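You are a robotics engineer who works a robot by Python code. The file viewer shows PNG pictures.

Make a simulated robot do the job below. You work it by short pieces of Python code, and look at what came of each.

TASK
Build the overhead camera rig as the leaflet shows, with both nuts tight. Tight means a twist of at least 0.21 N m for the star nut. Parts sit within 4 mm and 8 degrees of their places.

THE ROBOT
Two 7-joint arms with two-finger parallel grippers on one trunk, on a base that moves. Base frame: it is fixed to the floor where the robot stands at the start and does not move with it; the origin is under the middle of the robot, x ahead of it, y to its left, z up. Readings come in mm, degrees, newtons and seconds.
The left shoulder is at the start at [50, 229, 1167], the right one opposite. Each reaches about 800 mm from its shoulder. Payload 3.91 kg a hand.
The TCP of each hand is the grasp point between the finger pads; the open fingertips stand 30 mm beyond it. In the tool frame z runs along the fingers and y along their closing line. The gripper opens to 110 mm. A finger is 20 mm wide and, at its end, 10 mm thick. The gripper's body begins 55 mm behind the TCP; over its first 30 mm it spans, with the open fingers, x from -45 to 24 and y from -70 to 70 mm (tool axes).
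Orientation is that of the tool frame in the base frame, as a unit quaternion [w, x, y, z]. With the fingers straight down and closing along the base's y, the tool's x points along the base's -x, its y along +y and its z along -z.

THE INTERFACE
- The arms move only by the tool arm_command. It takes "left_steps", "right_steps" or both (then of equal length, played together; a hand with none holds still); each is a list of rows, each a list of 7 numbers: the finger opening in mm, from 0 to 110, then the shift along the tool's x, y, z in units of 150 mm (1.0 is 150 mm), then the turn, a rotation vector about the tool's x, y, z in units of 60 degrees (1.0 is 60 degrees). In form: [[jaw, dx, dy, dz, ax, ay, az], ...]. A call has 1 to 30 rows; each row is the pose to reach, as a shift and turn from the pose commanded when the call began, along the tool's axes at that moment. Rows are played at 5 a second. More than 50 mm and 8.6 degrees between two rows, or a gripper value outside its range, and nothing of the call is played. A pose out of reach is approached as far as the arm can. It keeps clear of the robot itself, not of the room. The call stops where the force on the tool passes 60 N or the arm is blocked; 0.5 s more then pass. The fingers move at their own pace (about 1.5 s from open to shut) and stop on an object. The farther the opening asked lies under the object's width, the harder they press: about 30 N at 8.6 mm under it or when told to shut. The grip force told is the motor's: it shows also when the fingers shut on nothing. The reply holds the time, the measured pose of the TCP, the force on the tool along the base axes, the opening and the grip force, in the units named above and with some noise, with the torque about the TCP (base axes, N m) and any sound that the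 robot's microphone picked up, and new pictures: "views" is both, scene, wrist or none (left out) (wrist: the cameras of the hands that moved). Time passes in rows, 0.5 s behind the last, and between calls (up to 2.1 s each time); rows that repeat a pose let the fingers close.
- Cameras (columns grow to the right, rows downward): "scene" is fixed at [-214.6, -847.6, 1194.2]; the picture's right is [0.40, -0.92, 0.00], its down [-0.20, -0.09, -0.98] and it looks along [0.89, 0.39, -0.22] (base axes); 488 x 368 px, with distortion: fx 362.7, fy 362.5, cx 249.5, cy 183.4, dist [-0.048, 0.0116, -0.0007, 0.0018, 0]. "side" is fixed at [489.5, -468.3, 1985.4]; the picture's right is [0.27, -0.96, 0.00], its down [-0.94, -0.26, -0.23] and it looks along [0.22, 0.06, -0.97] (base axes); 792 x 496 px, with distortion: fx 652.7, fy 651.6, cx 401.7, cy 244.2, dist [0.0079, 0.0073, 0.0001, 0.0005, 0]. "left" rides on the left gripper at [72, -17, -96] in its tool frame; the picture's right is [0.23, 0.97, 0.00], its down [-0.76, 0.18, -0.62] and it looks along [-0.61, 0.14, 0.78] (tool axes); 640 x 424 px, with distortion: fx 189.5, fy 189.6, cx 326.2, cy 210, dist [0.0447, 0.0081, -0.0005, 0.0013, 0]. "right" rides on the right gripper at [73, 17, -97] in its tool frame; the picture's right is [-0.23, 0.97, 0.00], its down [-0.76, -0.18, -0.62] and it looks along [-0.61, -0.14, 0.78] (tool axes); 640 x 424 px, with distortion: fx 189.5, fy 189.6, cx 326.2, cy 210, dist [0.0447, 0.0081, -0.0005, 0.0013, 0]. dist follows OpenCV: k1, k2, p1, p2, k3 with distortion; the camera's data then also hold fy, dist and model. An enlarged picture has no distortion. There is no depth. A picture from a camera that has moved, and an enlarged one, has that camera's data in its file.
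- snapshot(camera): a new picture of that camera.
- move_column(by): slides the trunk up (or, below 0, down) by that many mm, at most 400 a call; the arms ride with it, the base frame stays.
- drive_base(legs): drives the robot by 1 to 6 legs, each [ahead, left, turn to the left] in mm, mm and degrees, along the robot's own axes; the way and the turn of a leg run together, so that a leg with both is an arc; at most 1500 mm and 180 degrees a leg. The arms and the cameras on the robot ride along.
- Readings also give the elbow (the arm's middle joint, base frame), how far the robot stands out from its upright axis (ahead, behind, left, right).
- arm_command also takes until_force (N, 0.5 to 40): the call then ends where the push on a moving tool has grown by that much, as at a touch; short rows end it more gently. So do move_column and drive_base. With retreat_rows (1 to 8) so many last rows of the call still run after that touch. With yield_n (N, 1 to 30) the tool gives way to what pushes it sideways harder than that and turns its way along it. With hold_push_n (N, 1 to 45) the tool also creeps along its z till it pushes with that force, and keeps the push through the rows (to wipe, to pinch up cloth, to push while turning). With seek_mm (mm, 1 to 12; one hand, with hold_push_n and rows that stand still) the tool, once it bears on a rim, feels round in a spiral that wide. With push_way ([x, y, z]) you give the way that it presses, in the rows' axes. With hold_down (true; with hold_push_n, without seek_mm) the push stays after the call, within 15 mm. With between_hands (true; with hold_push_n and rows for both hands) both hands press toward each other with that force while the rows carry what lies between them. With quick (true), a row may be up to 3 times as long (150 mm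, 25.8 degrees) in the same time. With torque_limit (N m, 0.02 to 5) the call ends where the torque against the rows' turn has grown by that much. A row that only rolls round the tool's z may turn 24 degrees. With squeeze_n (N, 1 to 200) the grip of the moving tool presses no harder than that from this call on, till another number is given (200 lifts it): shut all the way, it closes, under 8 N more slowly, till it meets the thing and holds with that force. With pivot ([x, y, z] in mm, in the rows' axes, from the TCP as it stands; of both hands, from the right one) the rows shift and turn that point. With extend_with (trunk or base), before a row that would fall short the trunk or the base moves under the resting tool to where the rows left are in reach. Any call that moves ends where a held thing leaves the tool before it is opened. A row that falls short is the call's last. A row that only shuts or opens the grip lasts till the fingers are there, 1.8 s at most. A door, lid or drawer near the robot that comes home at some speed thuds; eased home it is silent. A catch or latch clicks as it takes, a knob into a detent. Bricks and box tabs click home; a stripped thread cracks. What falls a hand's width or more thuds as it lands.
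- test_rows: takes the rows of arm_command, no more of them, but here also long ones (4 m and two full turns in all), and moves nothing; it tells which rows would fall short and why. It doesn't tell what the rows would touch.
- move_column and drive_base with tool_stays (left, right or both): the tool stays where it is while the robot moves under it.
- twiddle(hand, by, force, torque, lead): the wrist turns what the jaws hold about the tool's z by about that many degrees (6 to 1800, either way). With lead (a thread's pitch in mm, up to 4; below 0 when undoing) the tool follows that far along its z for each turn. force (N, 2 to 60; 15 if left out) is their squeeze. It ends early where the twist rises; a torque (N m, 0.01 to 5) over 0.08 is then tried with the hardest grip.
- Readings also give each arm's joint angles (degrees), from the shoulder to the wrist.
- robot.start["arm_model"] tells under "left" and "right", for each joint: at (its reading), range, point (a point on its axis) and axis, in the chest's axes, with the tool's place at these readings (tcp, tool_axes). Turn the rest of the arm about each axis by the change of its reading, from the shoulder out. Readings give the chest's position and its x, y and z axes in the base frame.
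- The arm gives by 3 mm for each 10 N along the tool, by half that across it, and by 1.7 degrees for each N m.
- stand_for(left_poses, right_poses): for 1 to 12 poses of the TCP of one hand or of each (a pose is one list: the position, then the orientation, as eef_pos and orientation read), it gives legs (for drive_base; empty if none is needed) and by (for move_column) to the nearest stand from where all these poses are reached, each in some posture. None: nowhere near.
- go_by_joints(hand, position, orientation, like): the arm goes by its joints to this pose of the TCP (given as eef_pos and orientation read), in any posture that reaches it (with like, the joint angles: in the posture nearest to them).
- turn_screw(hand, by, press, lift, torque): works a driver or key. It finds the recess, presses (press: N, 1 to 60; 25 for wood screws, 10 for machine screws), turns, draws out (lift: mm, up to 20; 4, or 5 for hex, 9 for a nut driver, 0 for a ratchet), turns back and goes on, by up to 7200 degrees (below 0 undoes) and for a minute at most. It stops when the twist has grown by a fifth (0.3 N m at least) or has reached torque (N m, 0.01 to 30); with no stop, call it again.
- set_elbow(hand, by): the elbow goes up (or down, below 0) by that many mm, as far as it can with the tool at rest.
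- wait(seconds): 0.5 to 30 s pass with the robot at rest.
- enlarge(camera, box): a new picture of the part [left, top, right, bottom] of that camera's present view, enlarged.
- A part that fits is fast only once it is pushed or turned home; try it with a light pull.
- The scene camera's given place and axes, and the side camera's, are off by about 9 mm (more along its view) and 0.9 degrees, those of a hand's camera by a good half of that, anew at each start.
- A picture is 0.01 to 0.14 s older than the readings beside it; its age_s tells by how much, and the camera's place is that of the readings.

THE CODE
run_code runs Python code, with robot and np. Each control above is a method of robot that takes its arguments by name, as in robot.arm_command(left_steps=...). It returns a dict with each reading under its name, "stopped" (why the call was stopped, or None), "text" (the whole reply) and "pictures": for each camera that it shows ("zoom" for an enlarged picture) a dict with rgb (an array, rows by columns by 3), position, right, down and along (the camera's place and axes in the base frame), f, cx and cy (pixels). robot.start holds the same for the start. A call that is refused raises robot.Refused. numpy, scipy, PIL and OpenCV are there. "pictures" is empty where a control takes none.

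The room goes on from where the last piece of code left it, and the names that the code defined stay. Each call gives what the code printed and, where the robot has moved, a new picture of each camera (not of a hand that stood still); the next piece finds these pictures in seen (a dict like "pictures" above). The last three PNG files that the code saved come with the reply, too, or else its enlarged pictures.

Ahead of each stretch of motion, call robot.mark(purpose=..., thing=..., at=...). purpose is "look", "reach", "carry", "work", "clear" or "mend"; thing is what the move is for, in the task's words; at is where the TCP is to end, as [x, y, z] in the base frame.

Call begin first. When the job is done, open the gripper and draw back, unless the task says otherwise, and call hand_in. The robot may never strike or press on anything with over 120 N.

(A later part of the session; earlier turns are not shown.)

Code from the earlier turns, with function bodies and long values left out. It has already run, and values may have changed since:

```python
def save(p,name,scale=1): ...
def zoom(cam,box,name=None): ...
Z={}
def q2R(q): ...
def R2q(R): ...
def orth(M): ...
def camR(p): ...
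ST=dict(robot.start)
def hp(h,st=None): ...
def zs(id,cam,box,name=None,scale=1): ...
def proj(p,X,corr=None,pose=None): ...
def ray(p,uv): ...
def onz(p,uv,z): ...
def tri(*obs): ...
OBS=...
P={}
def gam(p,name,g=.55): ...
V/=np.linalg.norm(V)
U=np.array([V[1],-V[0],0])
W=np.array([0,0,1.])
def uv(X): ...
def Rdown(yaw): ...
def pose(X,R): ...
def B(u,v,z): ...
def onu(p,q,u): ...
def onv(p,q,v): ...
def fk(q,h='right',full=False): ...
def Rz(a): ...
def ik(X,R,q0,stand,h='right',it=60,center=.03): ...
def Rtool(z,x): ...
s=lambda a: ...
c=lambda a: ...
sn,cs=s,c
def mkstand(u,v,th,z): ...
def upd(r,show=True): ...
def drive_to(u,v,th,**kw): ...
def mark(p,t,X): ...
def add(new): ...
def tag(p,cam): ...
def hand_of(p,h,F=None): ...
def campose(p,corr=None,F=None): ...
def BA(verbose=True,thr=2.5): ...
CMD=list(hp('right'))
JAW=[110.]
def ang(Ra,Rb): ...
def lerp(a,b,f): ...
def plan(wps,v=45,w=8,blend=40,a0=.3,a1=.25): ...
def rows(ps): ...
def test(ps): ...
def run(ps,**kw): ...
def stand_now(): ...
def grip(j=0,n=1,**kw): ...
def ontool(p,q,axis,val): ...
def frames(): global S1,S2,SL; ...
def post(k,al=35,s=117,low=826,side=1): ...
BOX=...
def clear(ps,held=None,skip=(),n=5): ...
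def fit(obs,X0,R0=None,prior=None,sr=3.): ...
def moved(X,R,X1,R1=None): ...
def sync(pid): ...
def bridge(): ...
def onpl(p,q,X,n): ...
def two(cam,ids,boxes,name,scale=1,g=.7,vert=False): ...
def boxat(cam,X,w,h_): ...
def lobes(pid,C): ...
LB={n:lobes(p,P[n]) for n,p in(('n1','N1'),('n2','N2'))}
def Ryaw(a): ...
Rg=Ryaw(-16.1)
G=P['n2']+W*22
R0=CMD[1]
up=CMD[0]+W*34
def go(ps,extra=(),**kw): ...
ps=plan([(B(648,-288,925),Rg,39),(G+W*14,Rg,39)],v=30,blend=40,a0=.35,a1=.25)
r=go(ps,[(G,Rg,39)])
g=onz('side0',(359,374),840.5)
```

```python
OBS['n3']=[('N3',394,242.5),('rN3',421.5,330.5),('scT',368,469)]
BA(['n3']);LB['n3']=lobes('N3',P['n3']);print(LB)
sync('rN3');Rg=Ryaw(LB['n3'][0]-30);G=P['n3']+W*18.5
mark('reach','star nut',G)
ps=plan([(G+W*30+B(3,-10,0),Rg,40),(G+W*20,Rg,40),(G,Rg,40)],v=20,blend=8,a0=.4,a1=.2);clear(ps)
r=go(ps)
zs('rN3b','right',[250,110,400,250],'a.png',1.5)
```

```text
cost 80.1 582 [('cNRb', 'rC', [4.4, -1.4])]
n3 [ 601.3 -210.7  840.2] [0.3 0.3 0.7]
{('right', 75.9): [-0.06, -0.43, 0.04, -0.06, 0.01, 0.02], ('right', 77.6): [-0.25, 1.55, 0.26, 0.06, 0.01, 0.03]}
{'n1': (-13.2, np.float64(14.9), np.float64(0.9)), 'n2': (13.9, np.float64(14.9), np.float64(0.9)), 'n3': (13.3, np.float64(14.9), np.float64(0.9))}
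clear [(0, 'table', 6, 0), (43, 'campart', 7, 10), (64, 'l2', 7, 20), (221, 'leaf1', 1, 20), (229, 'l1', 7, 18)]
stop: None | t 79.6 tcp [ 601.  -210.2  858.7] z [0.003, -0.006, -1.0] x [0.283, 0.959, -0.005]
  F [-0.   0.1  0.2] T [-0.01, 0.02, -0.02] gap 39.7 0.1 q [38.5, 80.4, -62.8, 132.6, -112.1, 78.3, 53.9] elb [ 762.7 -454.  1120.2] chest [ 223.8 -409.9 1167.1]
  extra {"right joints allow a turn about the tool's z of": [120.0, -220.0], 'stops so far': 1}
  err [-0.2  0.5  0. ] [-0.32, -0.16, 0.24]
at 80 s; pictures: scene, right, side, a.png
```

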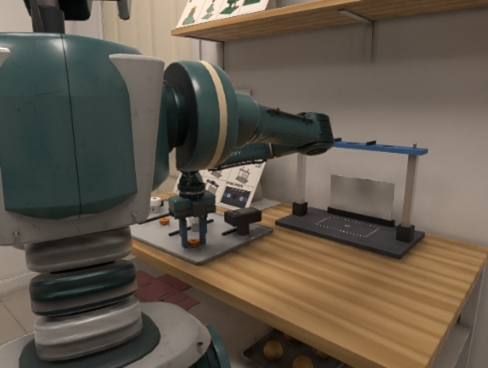

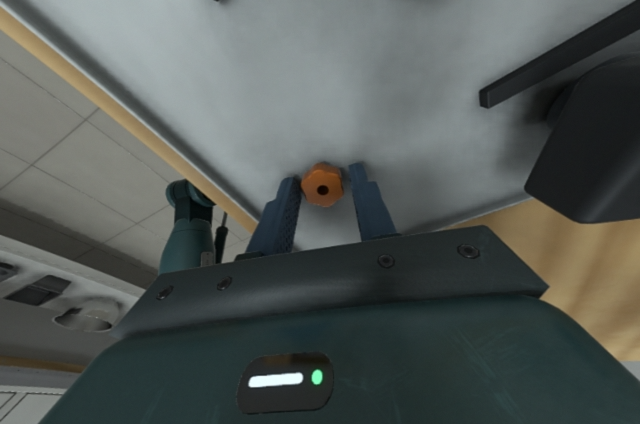

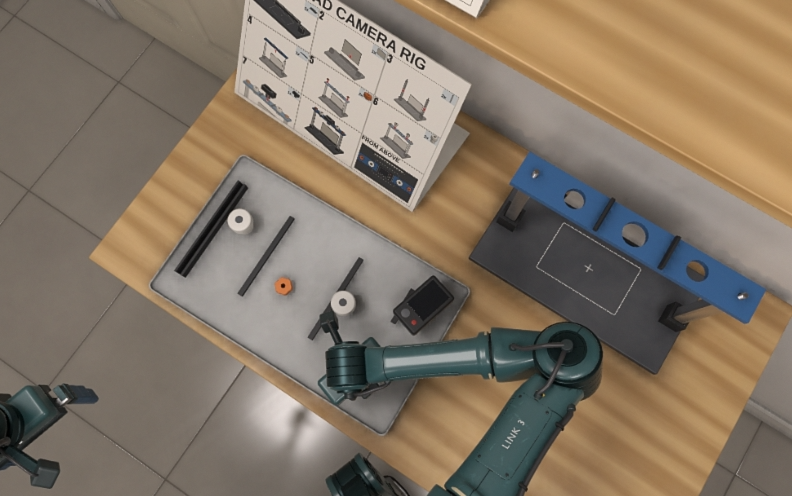

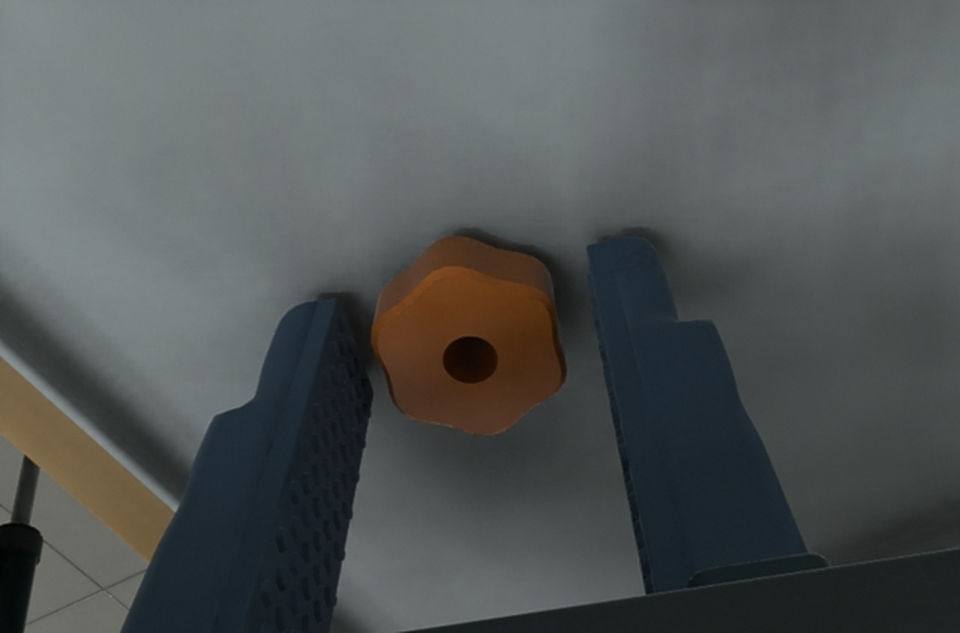

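```python
t,R=hp('right');zt=t[2]-840.4
o=ontool('rN3b',(470,360),2,zt);print(o)
if abs(o[0])<1.0:
    r=grip(0);zs('rN3c','right',[250,110,400,250],'a.png',1.5)
    Rn=Ryaw(0)
    Hn=P['T2']+W*(zt+16.8+6)
    held=np.array([[0,0,zt+17]])
    ps=plan([(CMD[0]+W*45,),(B(690,-270,985),),(B(850,-520,1140),Rn),(Hn+B(-25,12,8),Rn),(Hn,Rn)],blend=[22,80,80,12],a0=.25,a1=.15);test(ps+[(Hn-W*22,Rn,0)]);clear(ps[1:],held)
```

```text
[ 0.2 -0.5 18.3]
stop: None | t 80.4 tcp [ 601.2 -210.5  858.6] z [0.003, -0.006, -1.0] x [0.283, 0.959, -0.005]
  F [ 0.  -0.7 -0.3] T [0.0, 0.0, -0.02] gap 26.5 30.0 q [38.4, 80.5, -62.9, 132.6, -112.1, 78.2, 53.9] elb [ 762.4 -451.9 1120.1] chest [ 223.8 -409.9 1167.1]
  extra {'left_mean force': [-0.08, 0.16, 0.06], 'right_mean force': [-0.04, -0.49, 0.12], "right joints allow a turn about the tool's z of": [120.0, -220.0], 'stops so far': 1}
  err [-0.1  0.1 -0.1] [-0.32, -0.16, 0.24]
21 rows: every row is in reach
clear [(4, 'p2', 18, 26), (19, 'table', 0, 26), (21, 'bridge', 18, 26), (35, 'campart', 2, 3), (41, 'shelf', 15, 25)]
at 80 s; pictures: scene, right, side, a.png
```

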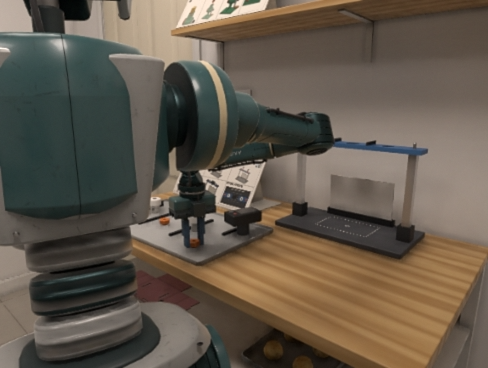

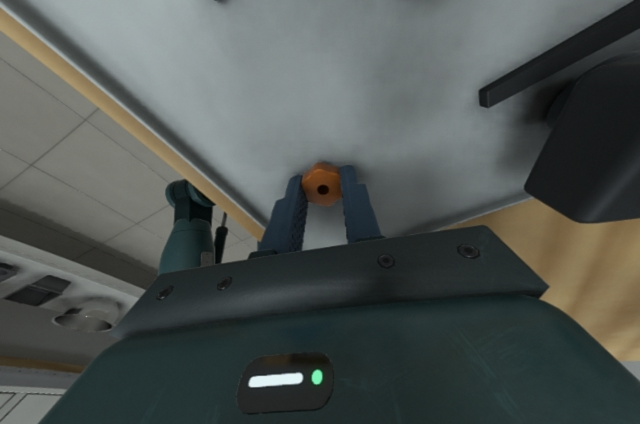

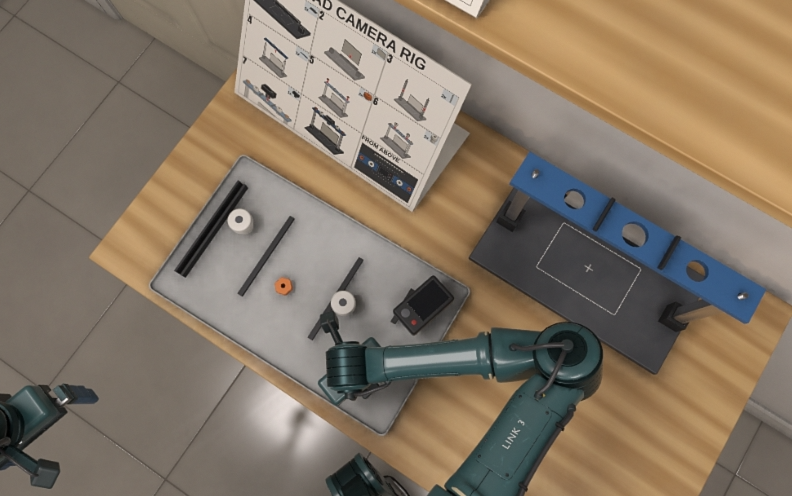

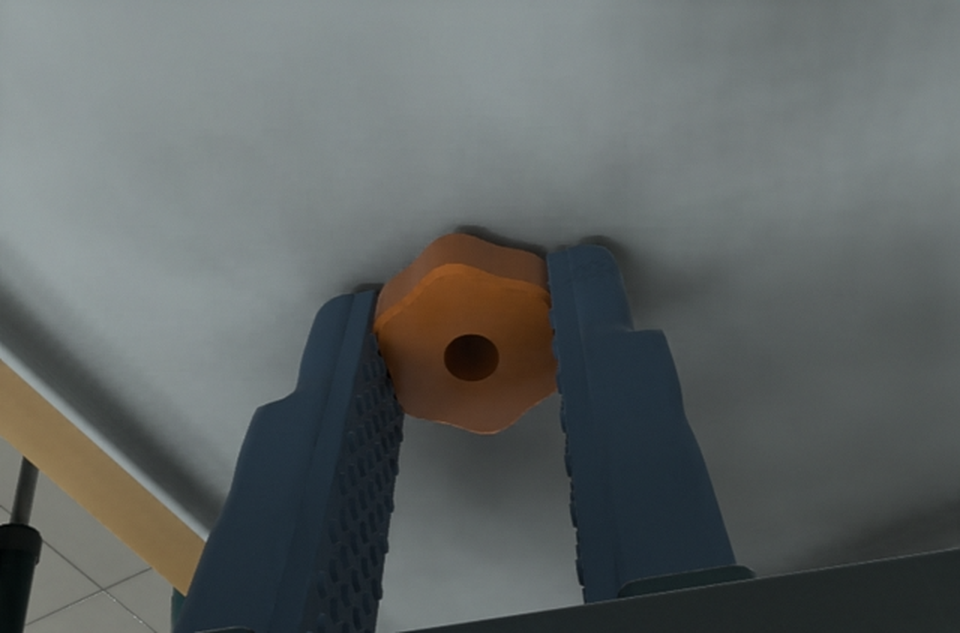

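```python
mark('carry','star nut',Hn-W*7)
r=run(ps)
gam(zs('scN','scene',boxat('scene',P['T2']+W*8,40,30),scale=2),'a.png',.7)
gam(zs('rN','right',[250,110,400,250],scale=1.5),'b.png',.7)
gam(zs('sdN','side',boxat('side',P['T2']+W*15,100,63)),'c.png',.7)
```

```text
stop: None | t 84.8 tcp [ 979.4 -614.3 1139.1] z [0.005, -0.004, -1.0] x [0.001, 1.0, -0.004]
  F [ 0.1  0.3 -0.4] T [-0.0, 0.04, 0.02] gap 26.5 30.0 q [55.5, 123.5, -61.6, 45.7, -76.1, 101.3, -86.8] elb [ 686.  -611.9 1262.8] chest [ 223.8 -409.9 1167.5]
  extra {"right joints allow a turn about the tool's z of": [260.0, -80.0], 'stops so far': 1}
  err [-0.7  1.3  3.2] [-0.2, -0.28, -0.07]
at 85 s; pictures: scene, right, side, a.png, b.png, c.png
```

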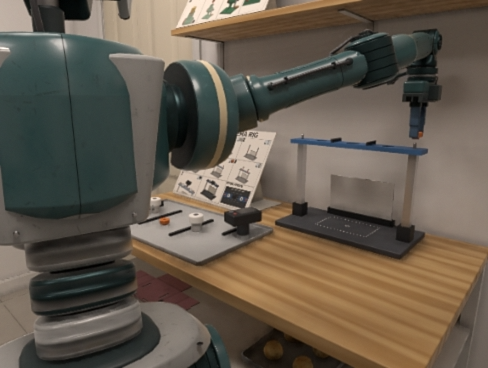

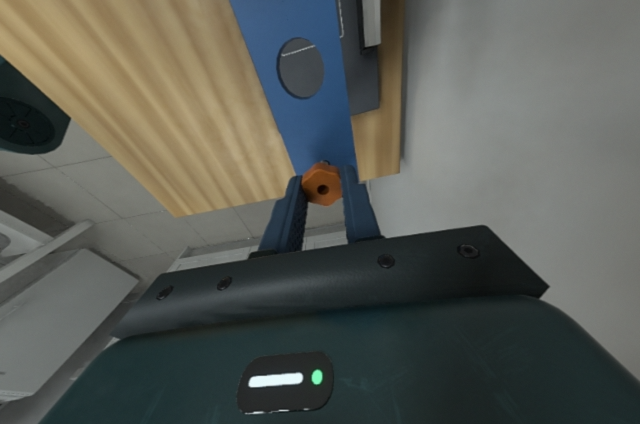

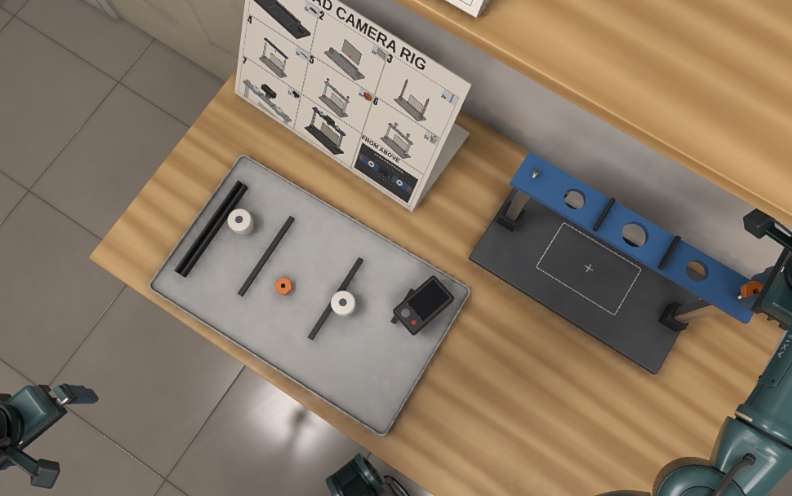

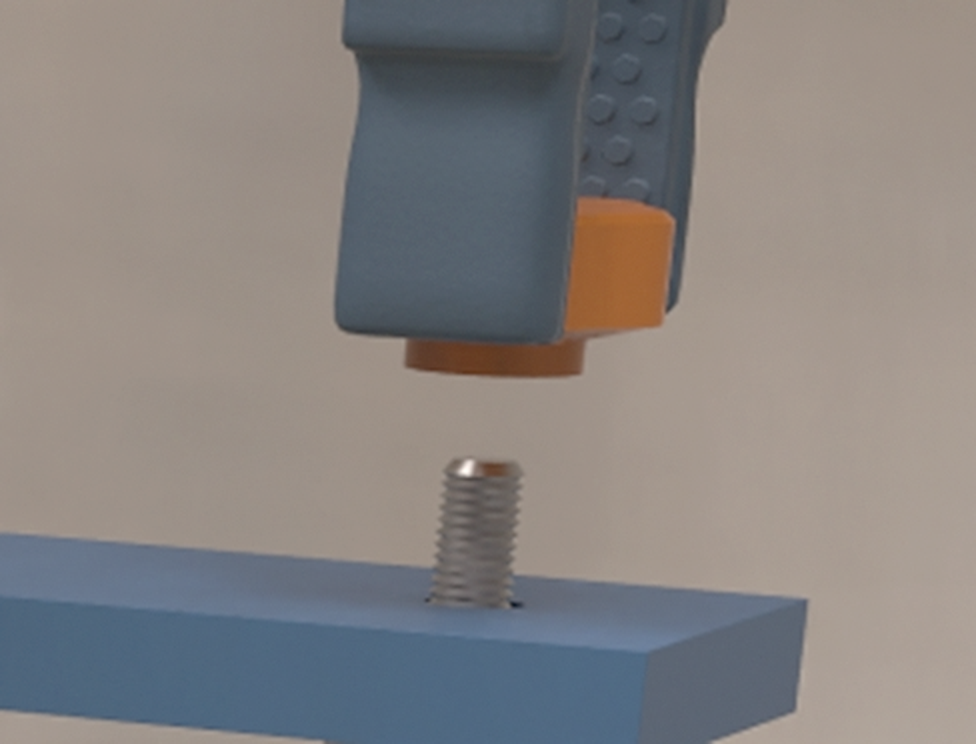

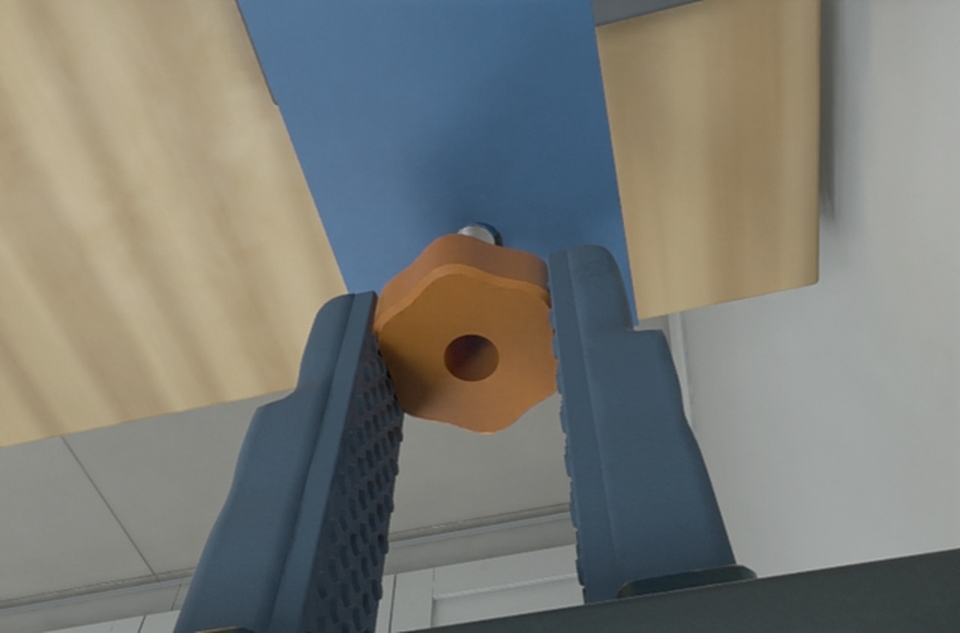

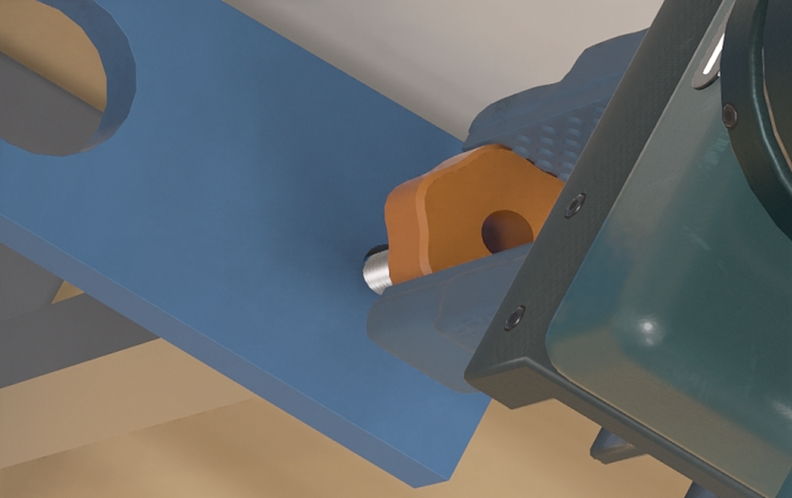

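```python
T2n,e=tri(('sdBr',(1043,618)),('scN',(484.5,459.5)));print(uv(T2n),e,uv(P['T2']))
X,R=fit([('scN',(0,0,0),(493,370)),('sdN',(0,0,16.8),(507.5,234))],T2n,sr=.1)
t,Rt=hp('right');print(uv(t+Rt@np.array([.4,-.2,35.1])-T2n))
print([uv(onz('rN',q,1079.7)) for q in[(237,0),(348,292),(591,0),(637,320)]],[uv(onz('sdBr',q,1079.7)) for q in[(1054,734),(1131,595),(125,4),(45,134)]])
```

```text
[ 980.1 -615.3 1094.5] [0.2, 0.2] [ 980.1 -615.6 1094.8]
fit at [ 980.4 -615.4 1103.8] offset [ 0.3 -0.1  9.4] rot [0.01, 0.0, 0.0] res [0.1 0.1]
[-0.7  1.3  9.5]
[array([ 951.7, -563.5, 1079.7]), array([ 952.3, -618. , 1079.7]), array([1007.9, -576.5, 1079.7]), array([1008.1, -637.6, 1079.7])] [array([ 953.8, -640.1, 1079.7]), array([1008.9, -641. , 1079.7]), array([1007.2, -259.6, 1079.7]), array([ 951.4, -260.8, 1079.7])]
at 85 s; pictures: none, as the robot has not moved
```

```python
r=run(plan([(CMD[0]-W*25-U*.2,)],v=2.2,a0=1,a1=.5),until_force=3)
gam(zs('scN','scene',boxat('scene',P['T2']+W*8,40,30),scale=2),'a.png',.7)
gam(zs('sdN','side',boxat('side',P['T2']+W*15,100,63)),'c.png',.7)
```

```text
stop: stopped in row 12 (right hand): the force on the tool changed by as much as was asked; the commanded pose now lies on the row's line, as far along as the tool got | t 87.7 tcp [ 978.4 -615.6 1118.3] z [0.006, -0.005, -1.0] x [0.001, 1.0, -0.005]
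  F [0.3 0.1 0.9] T [-0.02, -0.03, 0.01] gap 26.5 30.1 q [58.9, 124.1, -65.8, 49.0, -76.0, 98.9, -85.3] elb [ 680.6 -620.3 1253.5] chest [ 223.6 -410.  1167.4]
  extra {"right joints allow a turn about the tool's z of": [270.0, -80.0], 'stops so far': 1, 'stopped in row 12 (right hand)': "the force on the tool changed by as much as was asked; the commanded pose now lies on the row's line, as far along as the tool got"}
  err [-1.5  0.   7.4] [-0.27, -0.37, -0.07]
at 88 s; pictures: scene, right, side, a.png, c.png
```

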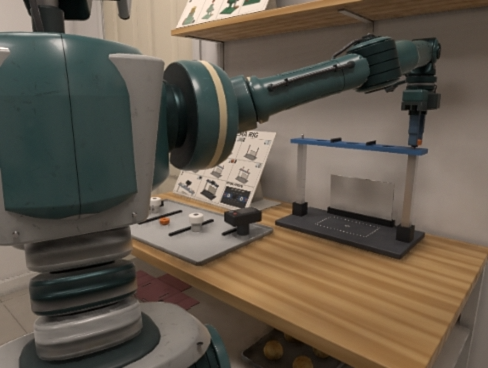

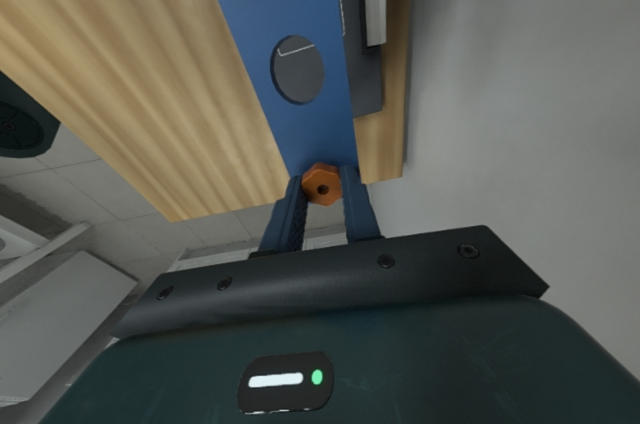

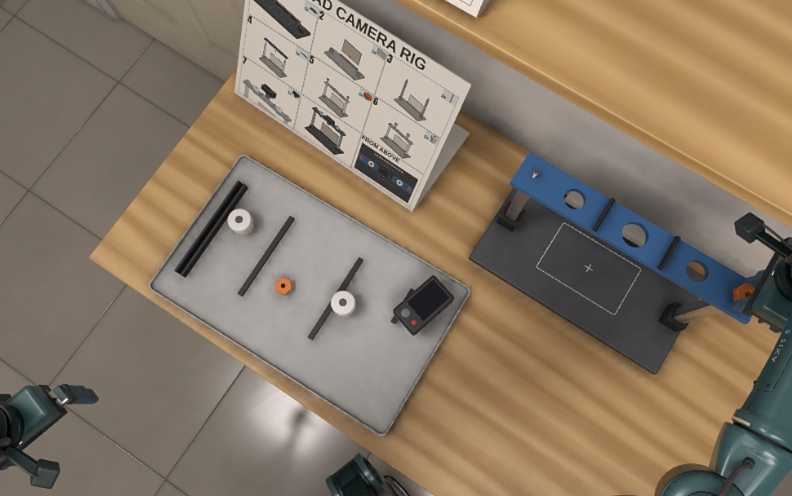

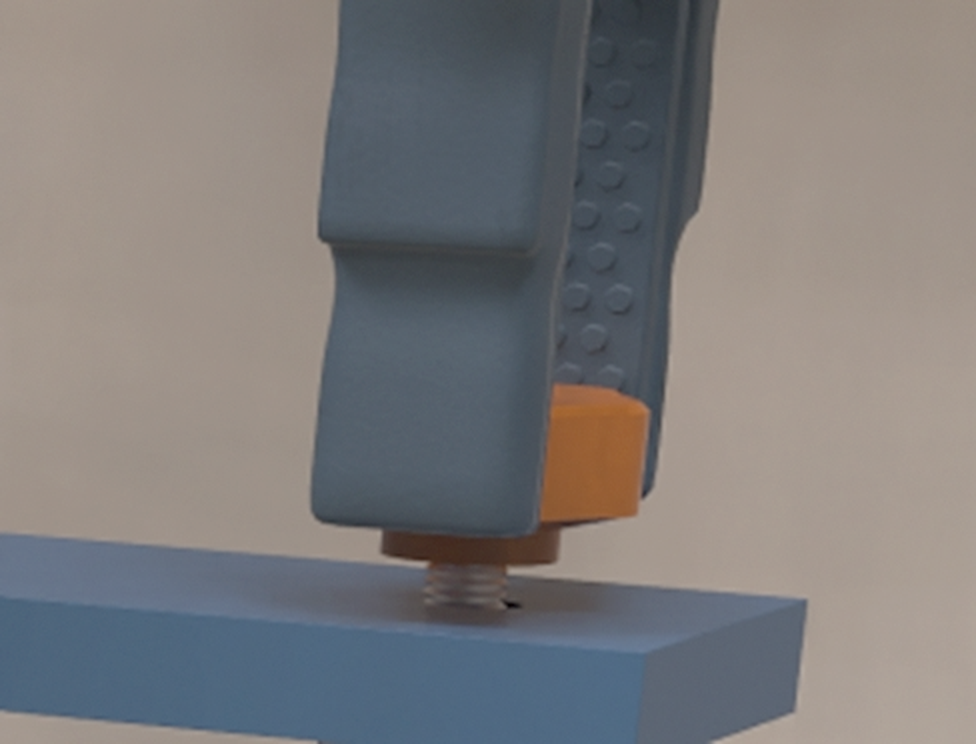

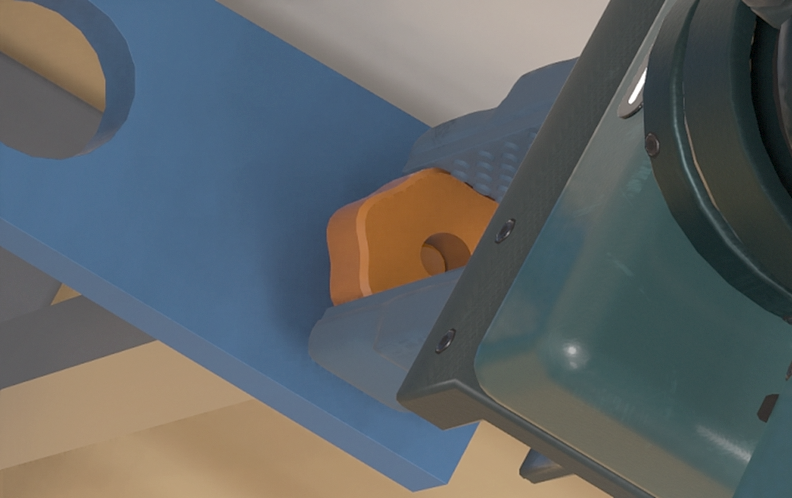

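```python
mark('work','star nut',CMD[0]-W*4.2)
r=upd(robot.twiddle(hand='right',by=1800,force=15,torque=0.3,lead=1.25));CMD[:]=hp('right');JAW[0]=ST['right_finger_gap']
print(r['text'][-700:])
gam(zs('scN','scene',boxat('scene',P['T2']+W*8,40,30),scale=2),'a.png',.7)
gam(zs('rN','right',[250,110,400,250],scale=1.5),'b.png',.7)
```

```text
stop: the twist at the wrist rose to the torque asked for | t 146.4 tcp [ 978.9 -614.5 1114.9] z [-0.005, -0.011, -1.0] x [0.651, -0.759, 0.005]
  F [-0.4  0.4  0.7] T [0.02, -0.04, -0.03] gap 42.6 0.1 q [28.4, 128.2, -84.2, 48.4, -33.9, 83.5, 42.9] elb [ 683.9 -566.8 1324.5] chest [ 223.8 -409.9 1167.5]
  extra {'left_mean force': [-0.29, 0.24, 0.03], 'right_mean force': [-0.07, -0.19, -0.28], 'stops so far': 1, 'fingers rolled': 1458.0, 'strokes': 10}
_pos: [747.4, -881.7, 1114.9]
right_orientation: [0.006, 0.834, -0.552, -0.001]
right_ft_force: [-0.3, 0.5, 0.7]
right_mean force: [-0.07, -0.19, -0.28]
right_wrist_torque: [0.01, -0.04, -0.03]
right_finger_gap: 42.6
right_finger_force: 0.1
right_joint angles: [28.4, 128.2, -84.2, 48.4, -33.9, 83.5, 42.9]
right_elbow: [480.6, -747.0, 1324.5]
trunk travel left (down, up): [-387.0, 116.0]
robot x, y, heading: [93.2, -457.3, 57.1]
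stands out: [546.0, 295.0, 358.0, 858.0]
chest position: [89.4, -458.4, 1167.5]
chest axes: [[0.5406, 0.8413, 0.0], [-0.8413, 0.5406, 0.0], [0.0, 0.0, 1.0]]
stops so far: 1
fingers rolled: 1458.0
strokes: 10
stopped: the twist at the wrist rose to the torque asked for
at 146 s; pictures: scene, right, side, a.png, b.png
```

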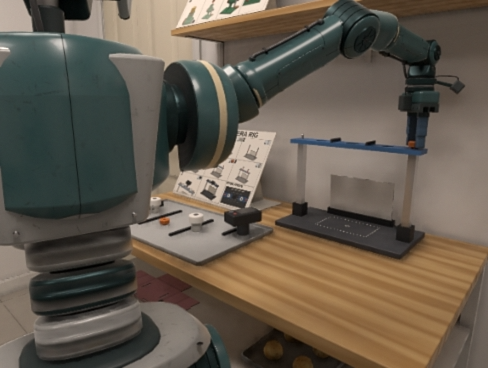

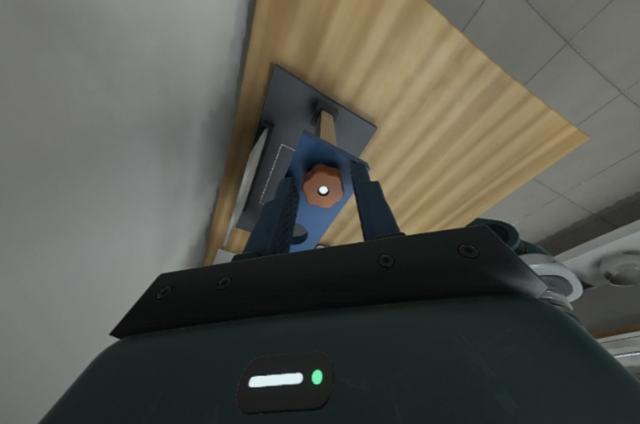

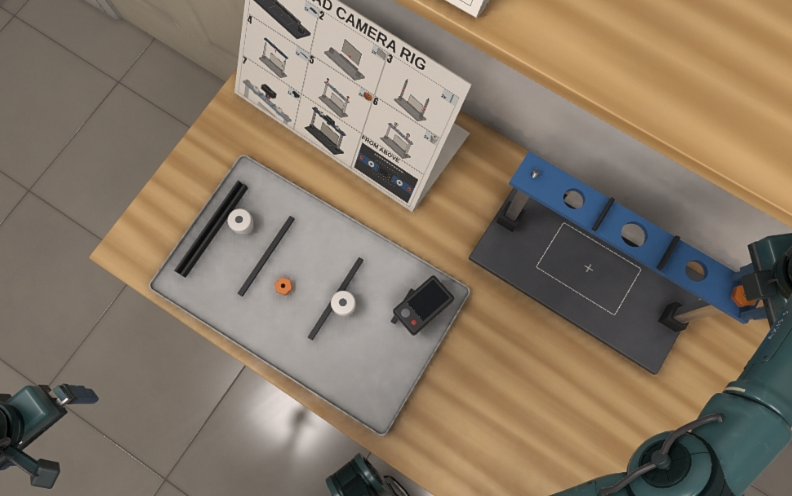

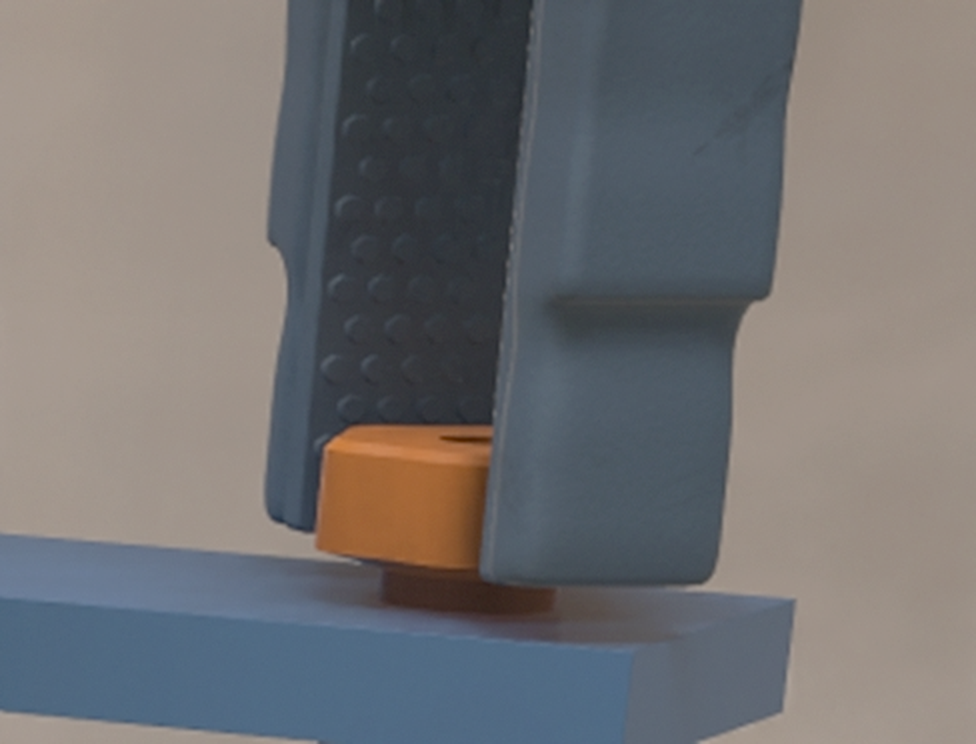

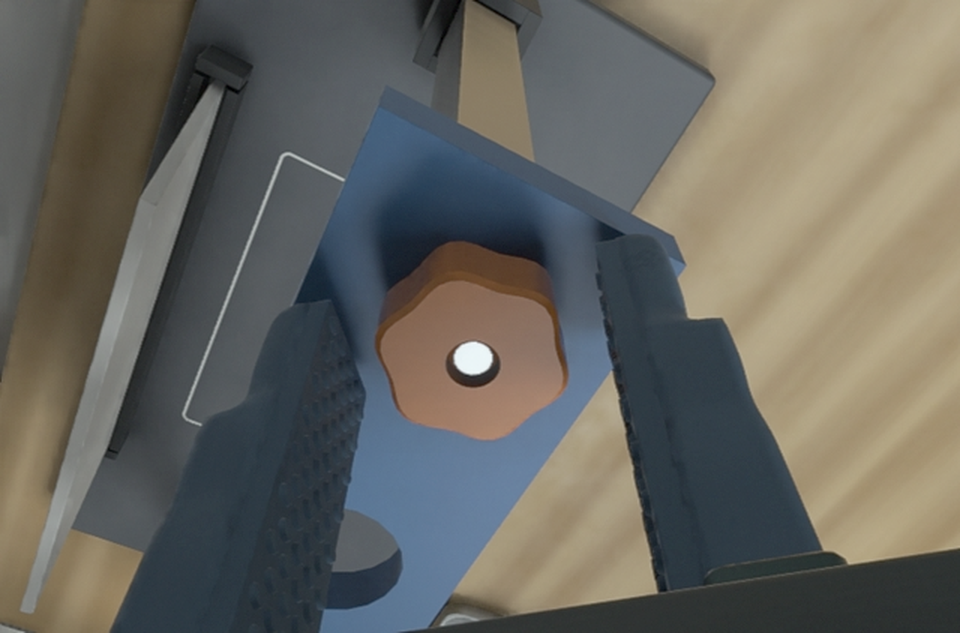

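```python
BOX['p2']=([963,-632,0],[997,-598,1097])
Rg=Ryaw(-43.2);G=P['n1']+W*18.5
up=CMD[0]+W*30;R0=CMD[1]
ps=plan([(up,R0,42),(up+B(-100,50,0),Ryaw(-125),42),(G+W*130+B(20,-50,0),Rg,42),(G+W*24,Rg,42)],blend=[10,70,70],a0=.25,a1=.2);clear(ps[2:])
mark('reach','star nut',G)
r=go(ps,[(G,Rg,42)])
zs('rN1','right',[250,110,400,250],'a.png',1.5)
two('side',['h1','h2'],[boxat('side',P[n],100,63) for n in('T1','T2')],'b.png',vert=True)
two('scene',['k1','k2'],[boxat('scene',P[n]-W*5,44,33) for n in('T1','T2')],'c.png',1.5)
```

```text
clear [(17, 'table', 19, 0), (21, 'p2', 0, 2), (35, 'bridge', 0, 0), (40, 'shelf', 0, 25), (50, 'l2', 16, 1)]
stop: None | t 151.2 tcp [653.8 -11.8 880.8] z [0.0, -0.004, -1.0] x [0.682, 0.732, -0.003]
  F [-0.1 -0.7  0.3] T [-0.0, 0.01, 0.03] gap 42.6 0.0 q [54.2, 48.9, -55.0, 88.9, -112.9, 95.8, 59.6] elb [ 720.2 -302.2 1050.9] chest [ 223.8 -409.9 1167.2]
  extra {"right joints allow a turn about the tool's z of": [120.0, -230.0], 'stops so far': 1}
  err [-0.9 -0.2 -2.1] [-0.26, -0.03, 0.23]
at 151 s; pictures: scene, right, side, a.png, b.png, c.png
```

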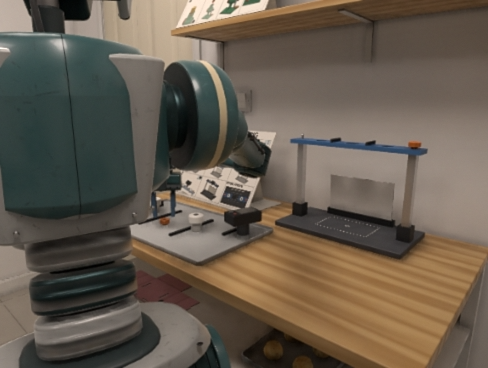

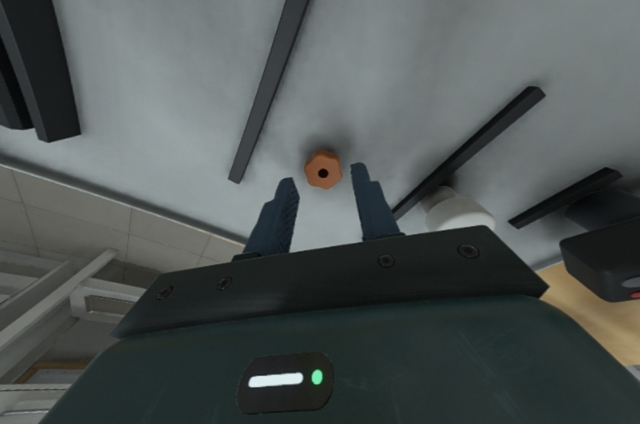

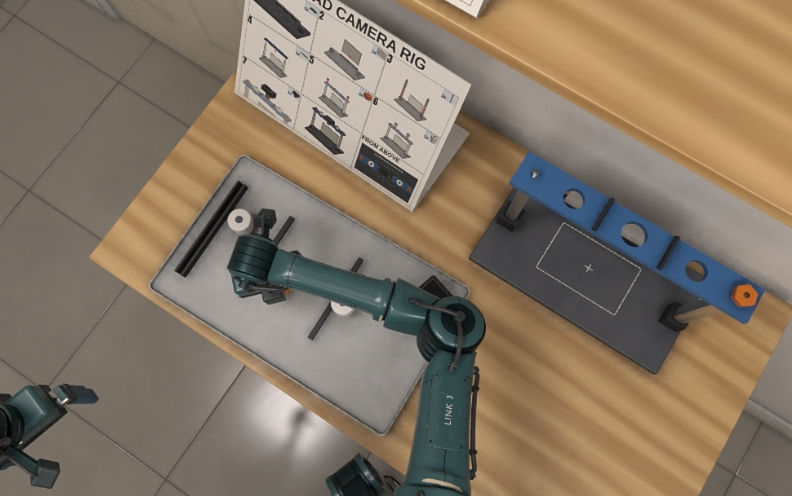

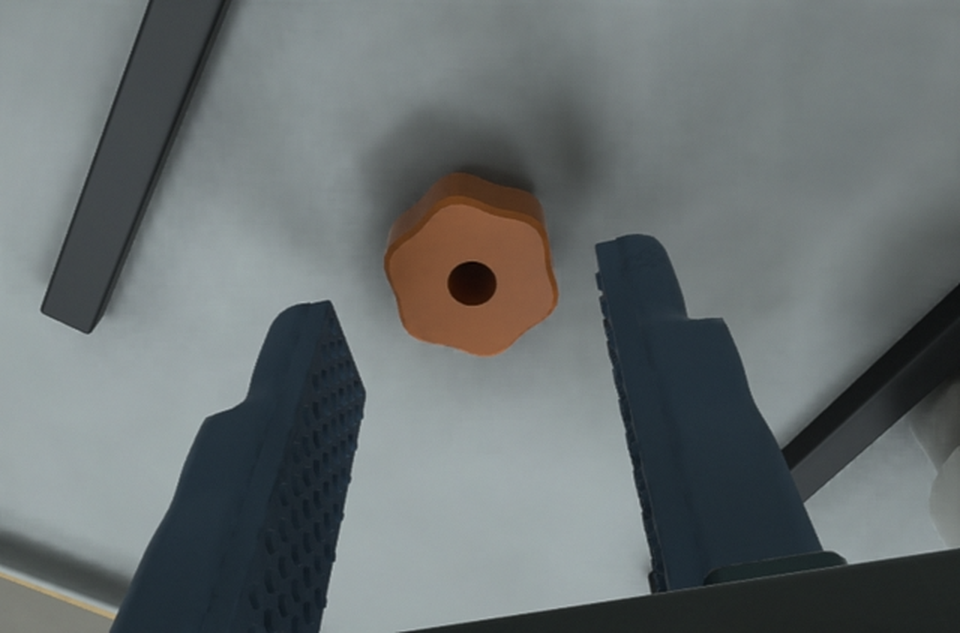

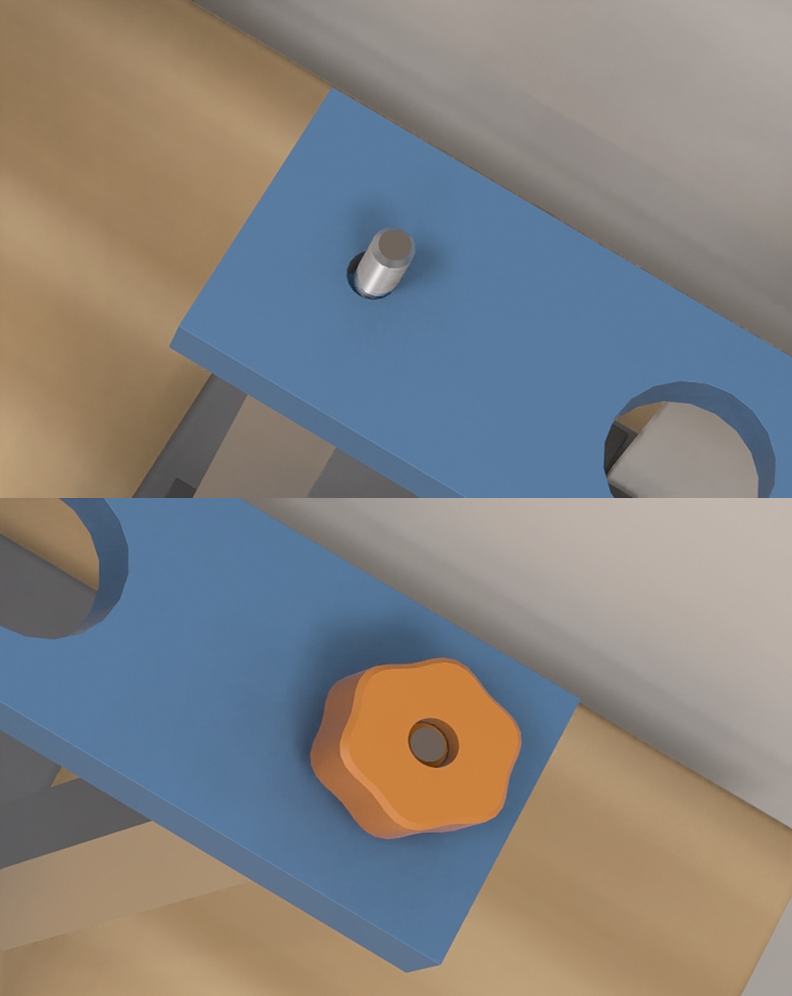

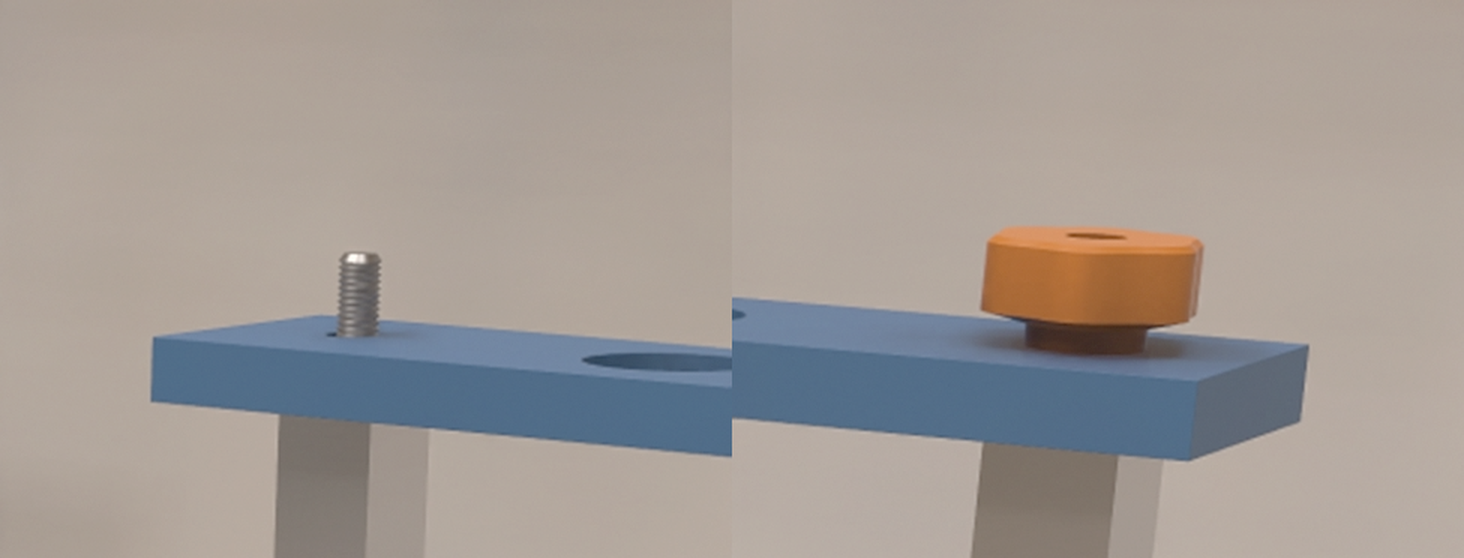

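```python
T1n,e=tri(('h1',(394.5,244.5)),('k1',(361,253)));print(uv(T1n),e,'nut top',uv(tri(('h2',(433.5,742-498)),('k2',(1096-732,235)))[0]))
t,R=hp('right');o=ontool('rN1',(472,283.5),2,t[2]-840.4);print(o)
CMD[:]=[t,R];G=t+R@o+W*18.4
r=go(plan([(G,Rg,42)],v=10,a0=.5,a1=.35))
zs('rN1b','right',[250,110,400,250],'a.png',1.5)
r=grip(0);zs('rN1c','right',[250,110,400,250],'b.png',1.5)
```

```text
[ 980.  -285.  1094.5] [0.1, 0.1] nut top [ 979.8 -615.4 1096.8]
[ 2.1 -0.1 40.4]
stop: None | t 152.5 tcp [652.6 -11.9 858.3] z [0.001, -0.002, -1.0] x [0.682, 0.732, -0.001]
  F [ 0.4 -0.8  0.1] T [-0.01, -0.0, -0.02] gap 42.6 0.0 q [52.5, 48.2, -55.8, 87.1, -114.2, 93.0, 58.7] elb [ 717.6 -308.5 1044.5] chest [ 223.8 -409.9 1167.2]
  extra {"right joints allow a turn about the tool's z of": [130.0, -230.0], 'stops so far': 1}
  err [-2.5 -1.5 -0.5] [-0.1, -0.06, 0.23]
stop: None | t 153.2 tcp [652.8 -12.4 858.1] z [-0.004, 0.002, -1.0] x [0.688, 0.726, -0.001]
  F [-0.6  0.5 -0.2] T [0.01, 0.01, 0.01] gap 26.9 29.6 q [52.2, 48.5, -55.5, 87.3, -114.0, 92.6, 59.1] elb [ 720.  -306.2 1041.4] chest [ 223.8 -410.  1167.2]
  extra {'left_mean force': [-0.44, 0.22, -0.29], 'right_mean force': [0.05, 0.07, 0.0], "right joints allow a turn about the tool's z of": [130.0, -230.0], 'stops so far': 1}
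  err [-2.3 -1.9 -0.7] [0.13, 0.22, -0.24]
at 153 s; pictures: scene, right, side, a.png, b.png
```

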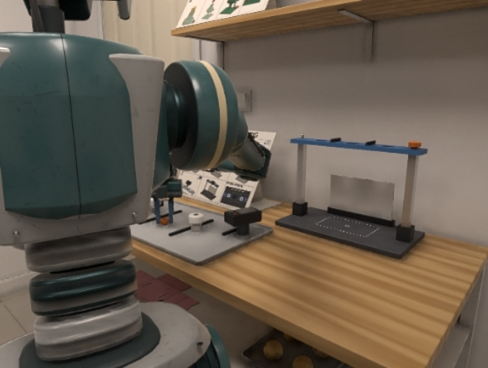

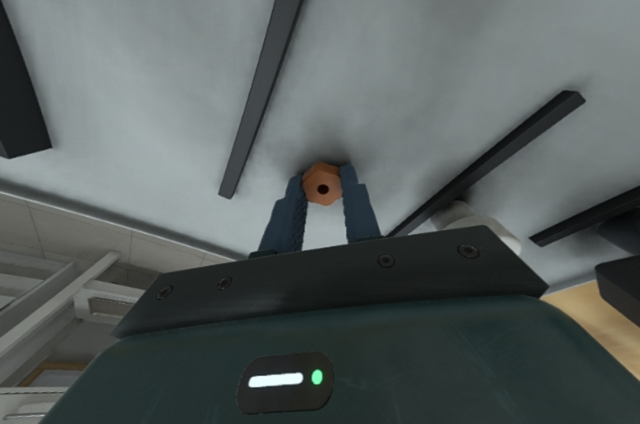

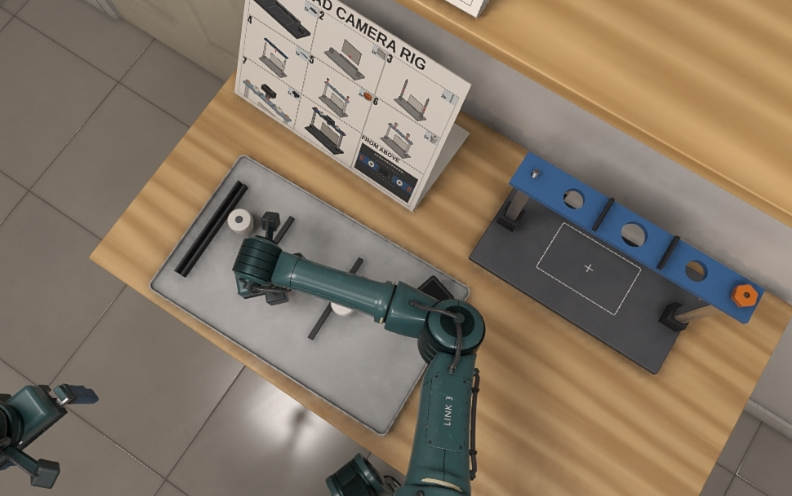

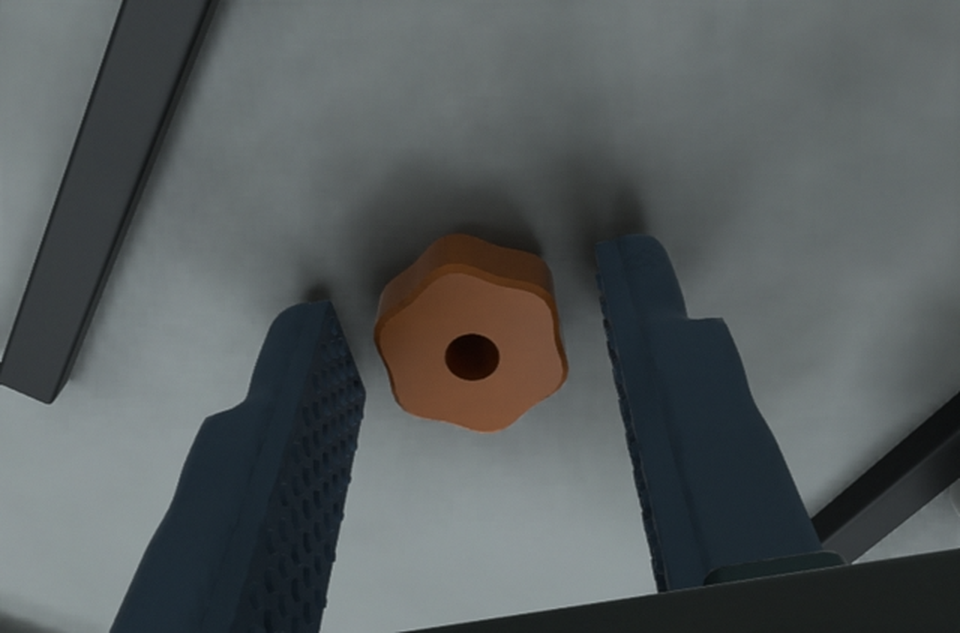

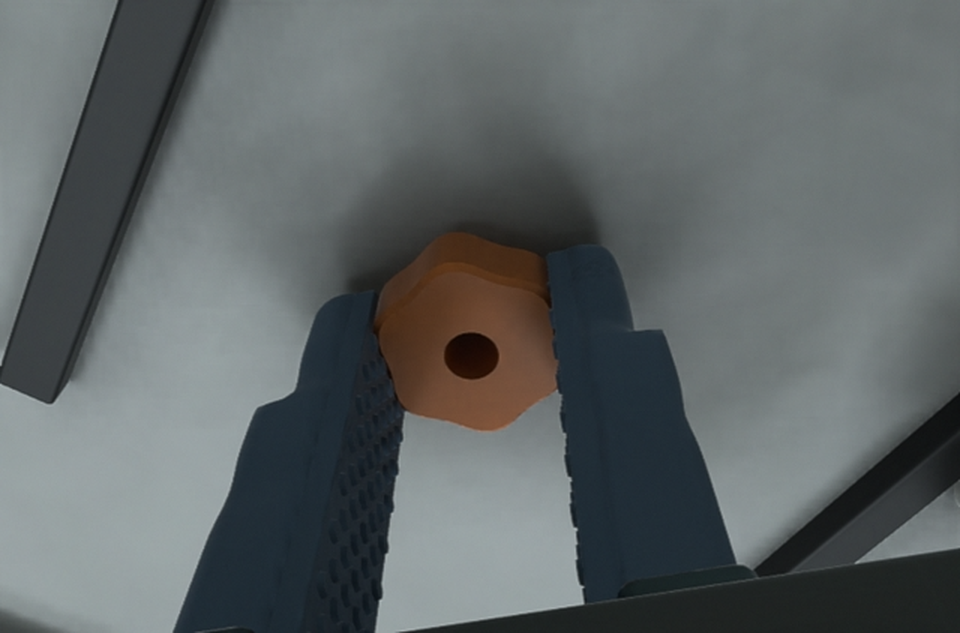

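```python
CMD[:]=hp('right')
Rn=Ryaw(10);Hn=T1n+W*(35.1+7)-V*.7
ps=plan([(CMD[0]+W*90,),(B(830,-200,1140),Rn),(Hn+B(-25,12,8),Rn),(Hn,Rn)],blend=[45,80,12],a0=.25,a1=.15);clear(ps[1:],held)
mark('carry','star nut',Hn-W*18)
r=go(ps,[(Hn-W*22,Rn,0),(Hn-W*22,Ryaw(-75),0),(Hn-W*22,Ryaw(-160),0)])
gam(zs('scN','scene',boxat('scene',P['T1']+W*8,40,30),scale=2),'a.png',.7)
gam(zs('rN','right',[250,110,400,250],scale=1.5),'b.png',.7)
gam(zs('sdN','side',boxat('side',P['T1']+W*15,100,63)),'c.png',.7)
```

```text
clear [(4, 'p1', 16, 26), (18, 'table', 0, 26), (21, 'bridge', 16, 26), (41, 'shelf', 13, 25), (63, 'l2', 0, 1)]
stop: None | t 157.7 tcp [ 984.  -283.7 1138.3] z [0.004, 0.002, -1.0] x [-0.18, 0.984, 0.002]
  F [-0.1 -0.6  1. ] T [-0.01, 0.02, 0.01] gap 26.9 30.2 q [145.8, 80.7, -122.5, 52.3, -98.2, 112.5, -58.0] elb [ 763.2 -456.8 1216.7] chest [ 224.4 -410.2 1167.1]
  extra {"right joints allow a turn about the tool's z of": [230.0, -110.0], 'stops so far': 1}
  err [3.9 2.  1.7] [0.14, -0.22, 0.38]
at 158 s; pictures: scene, right, side, a.png, b.png, c.png
```

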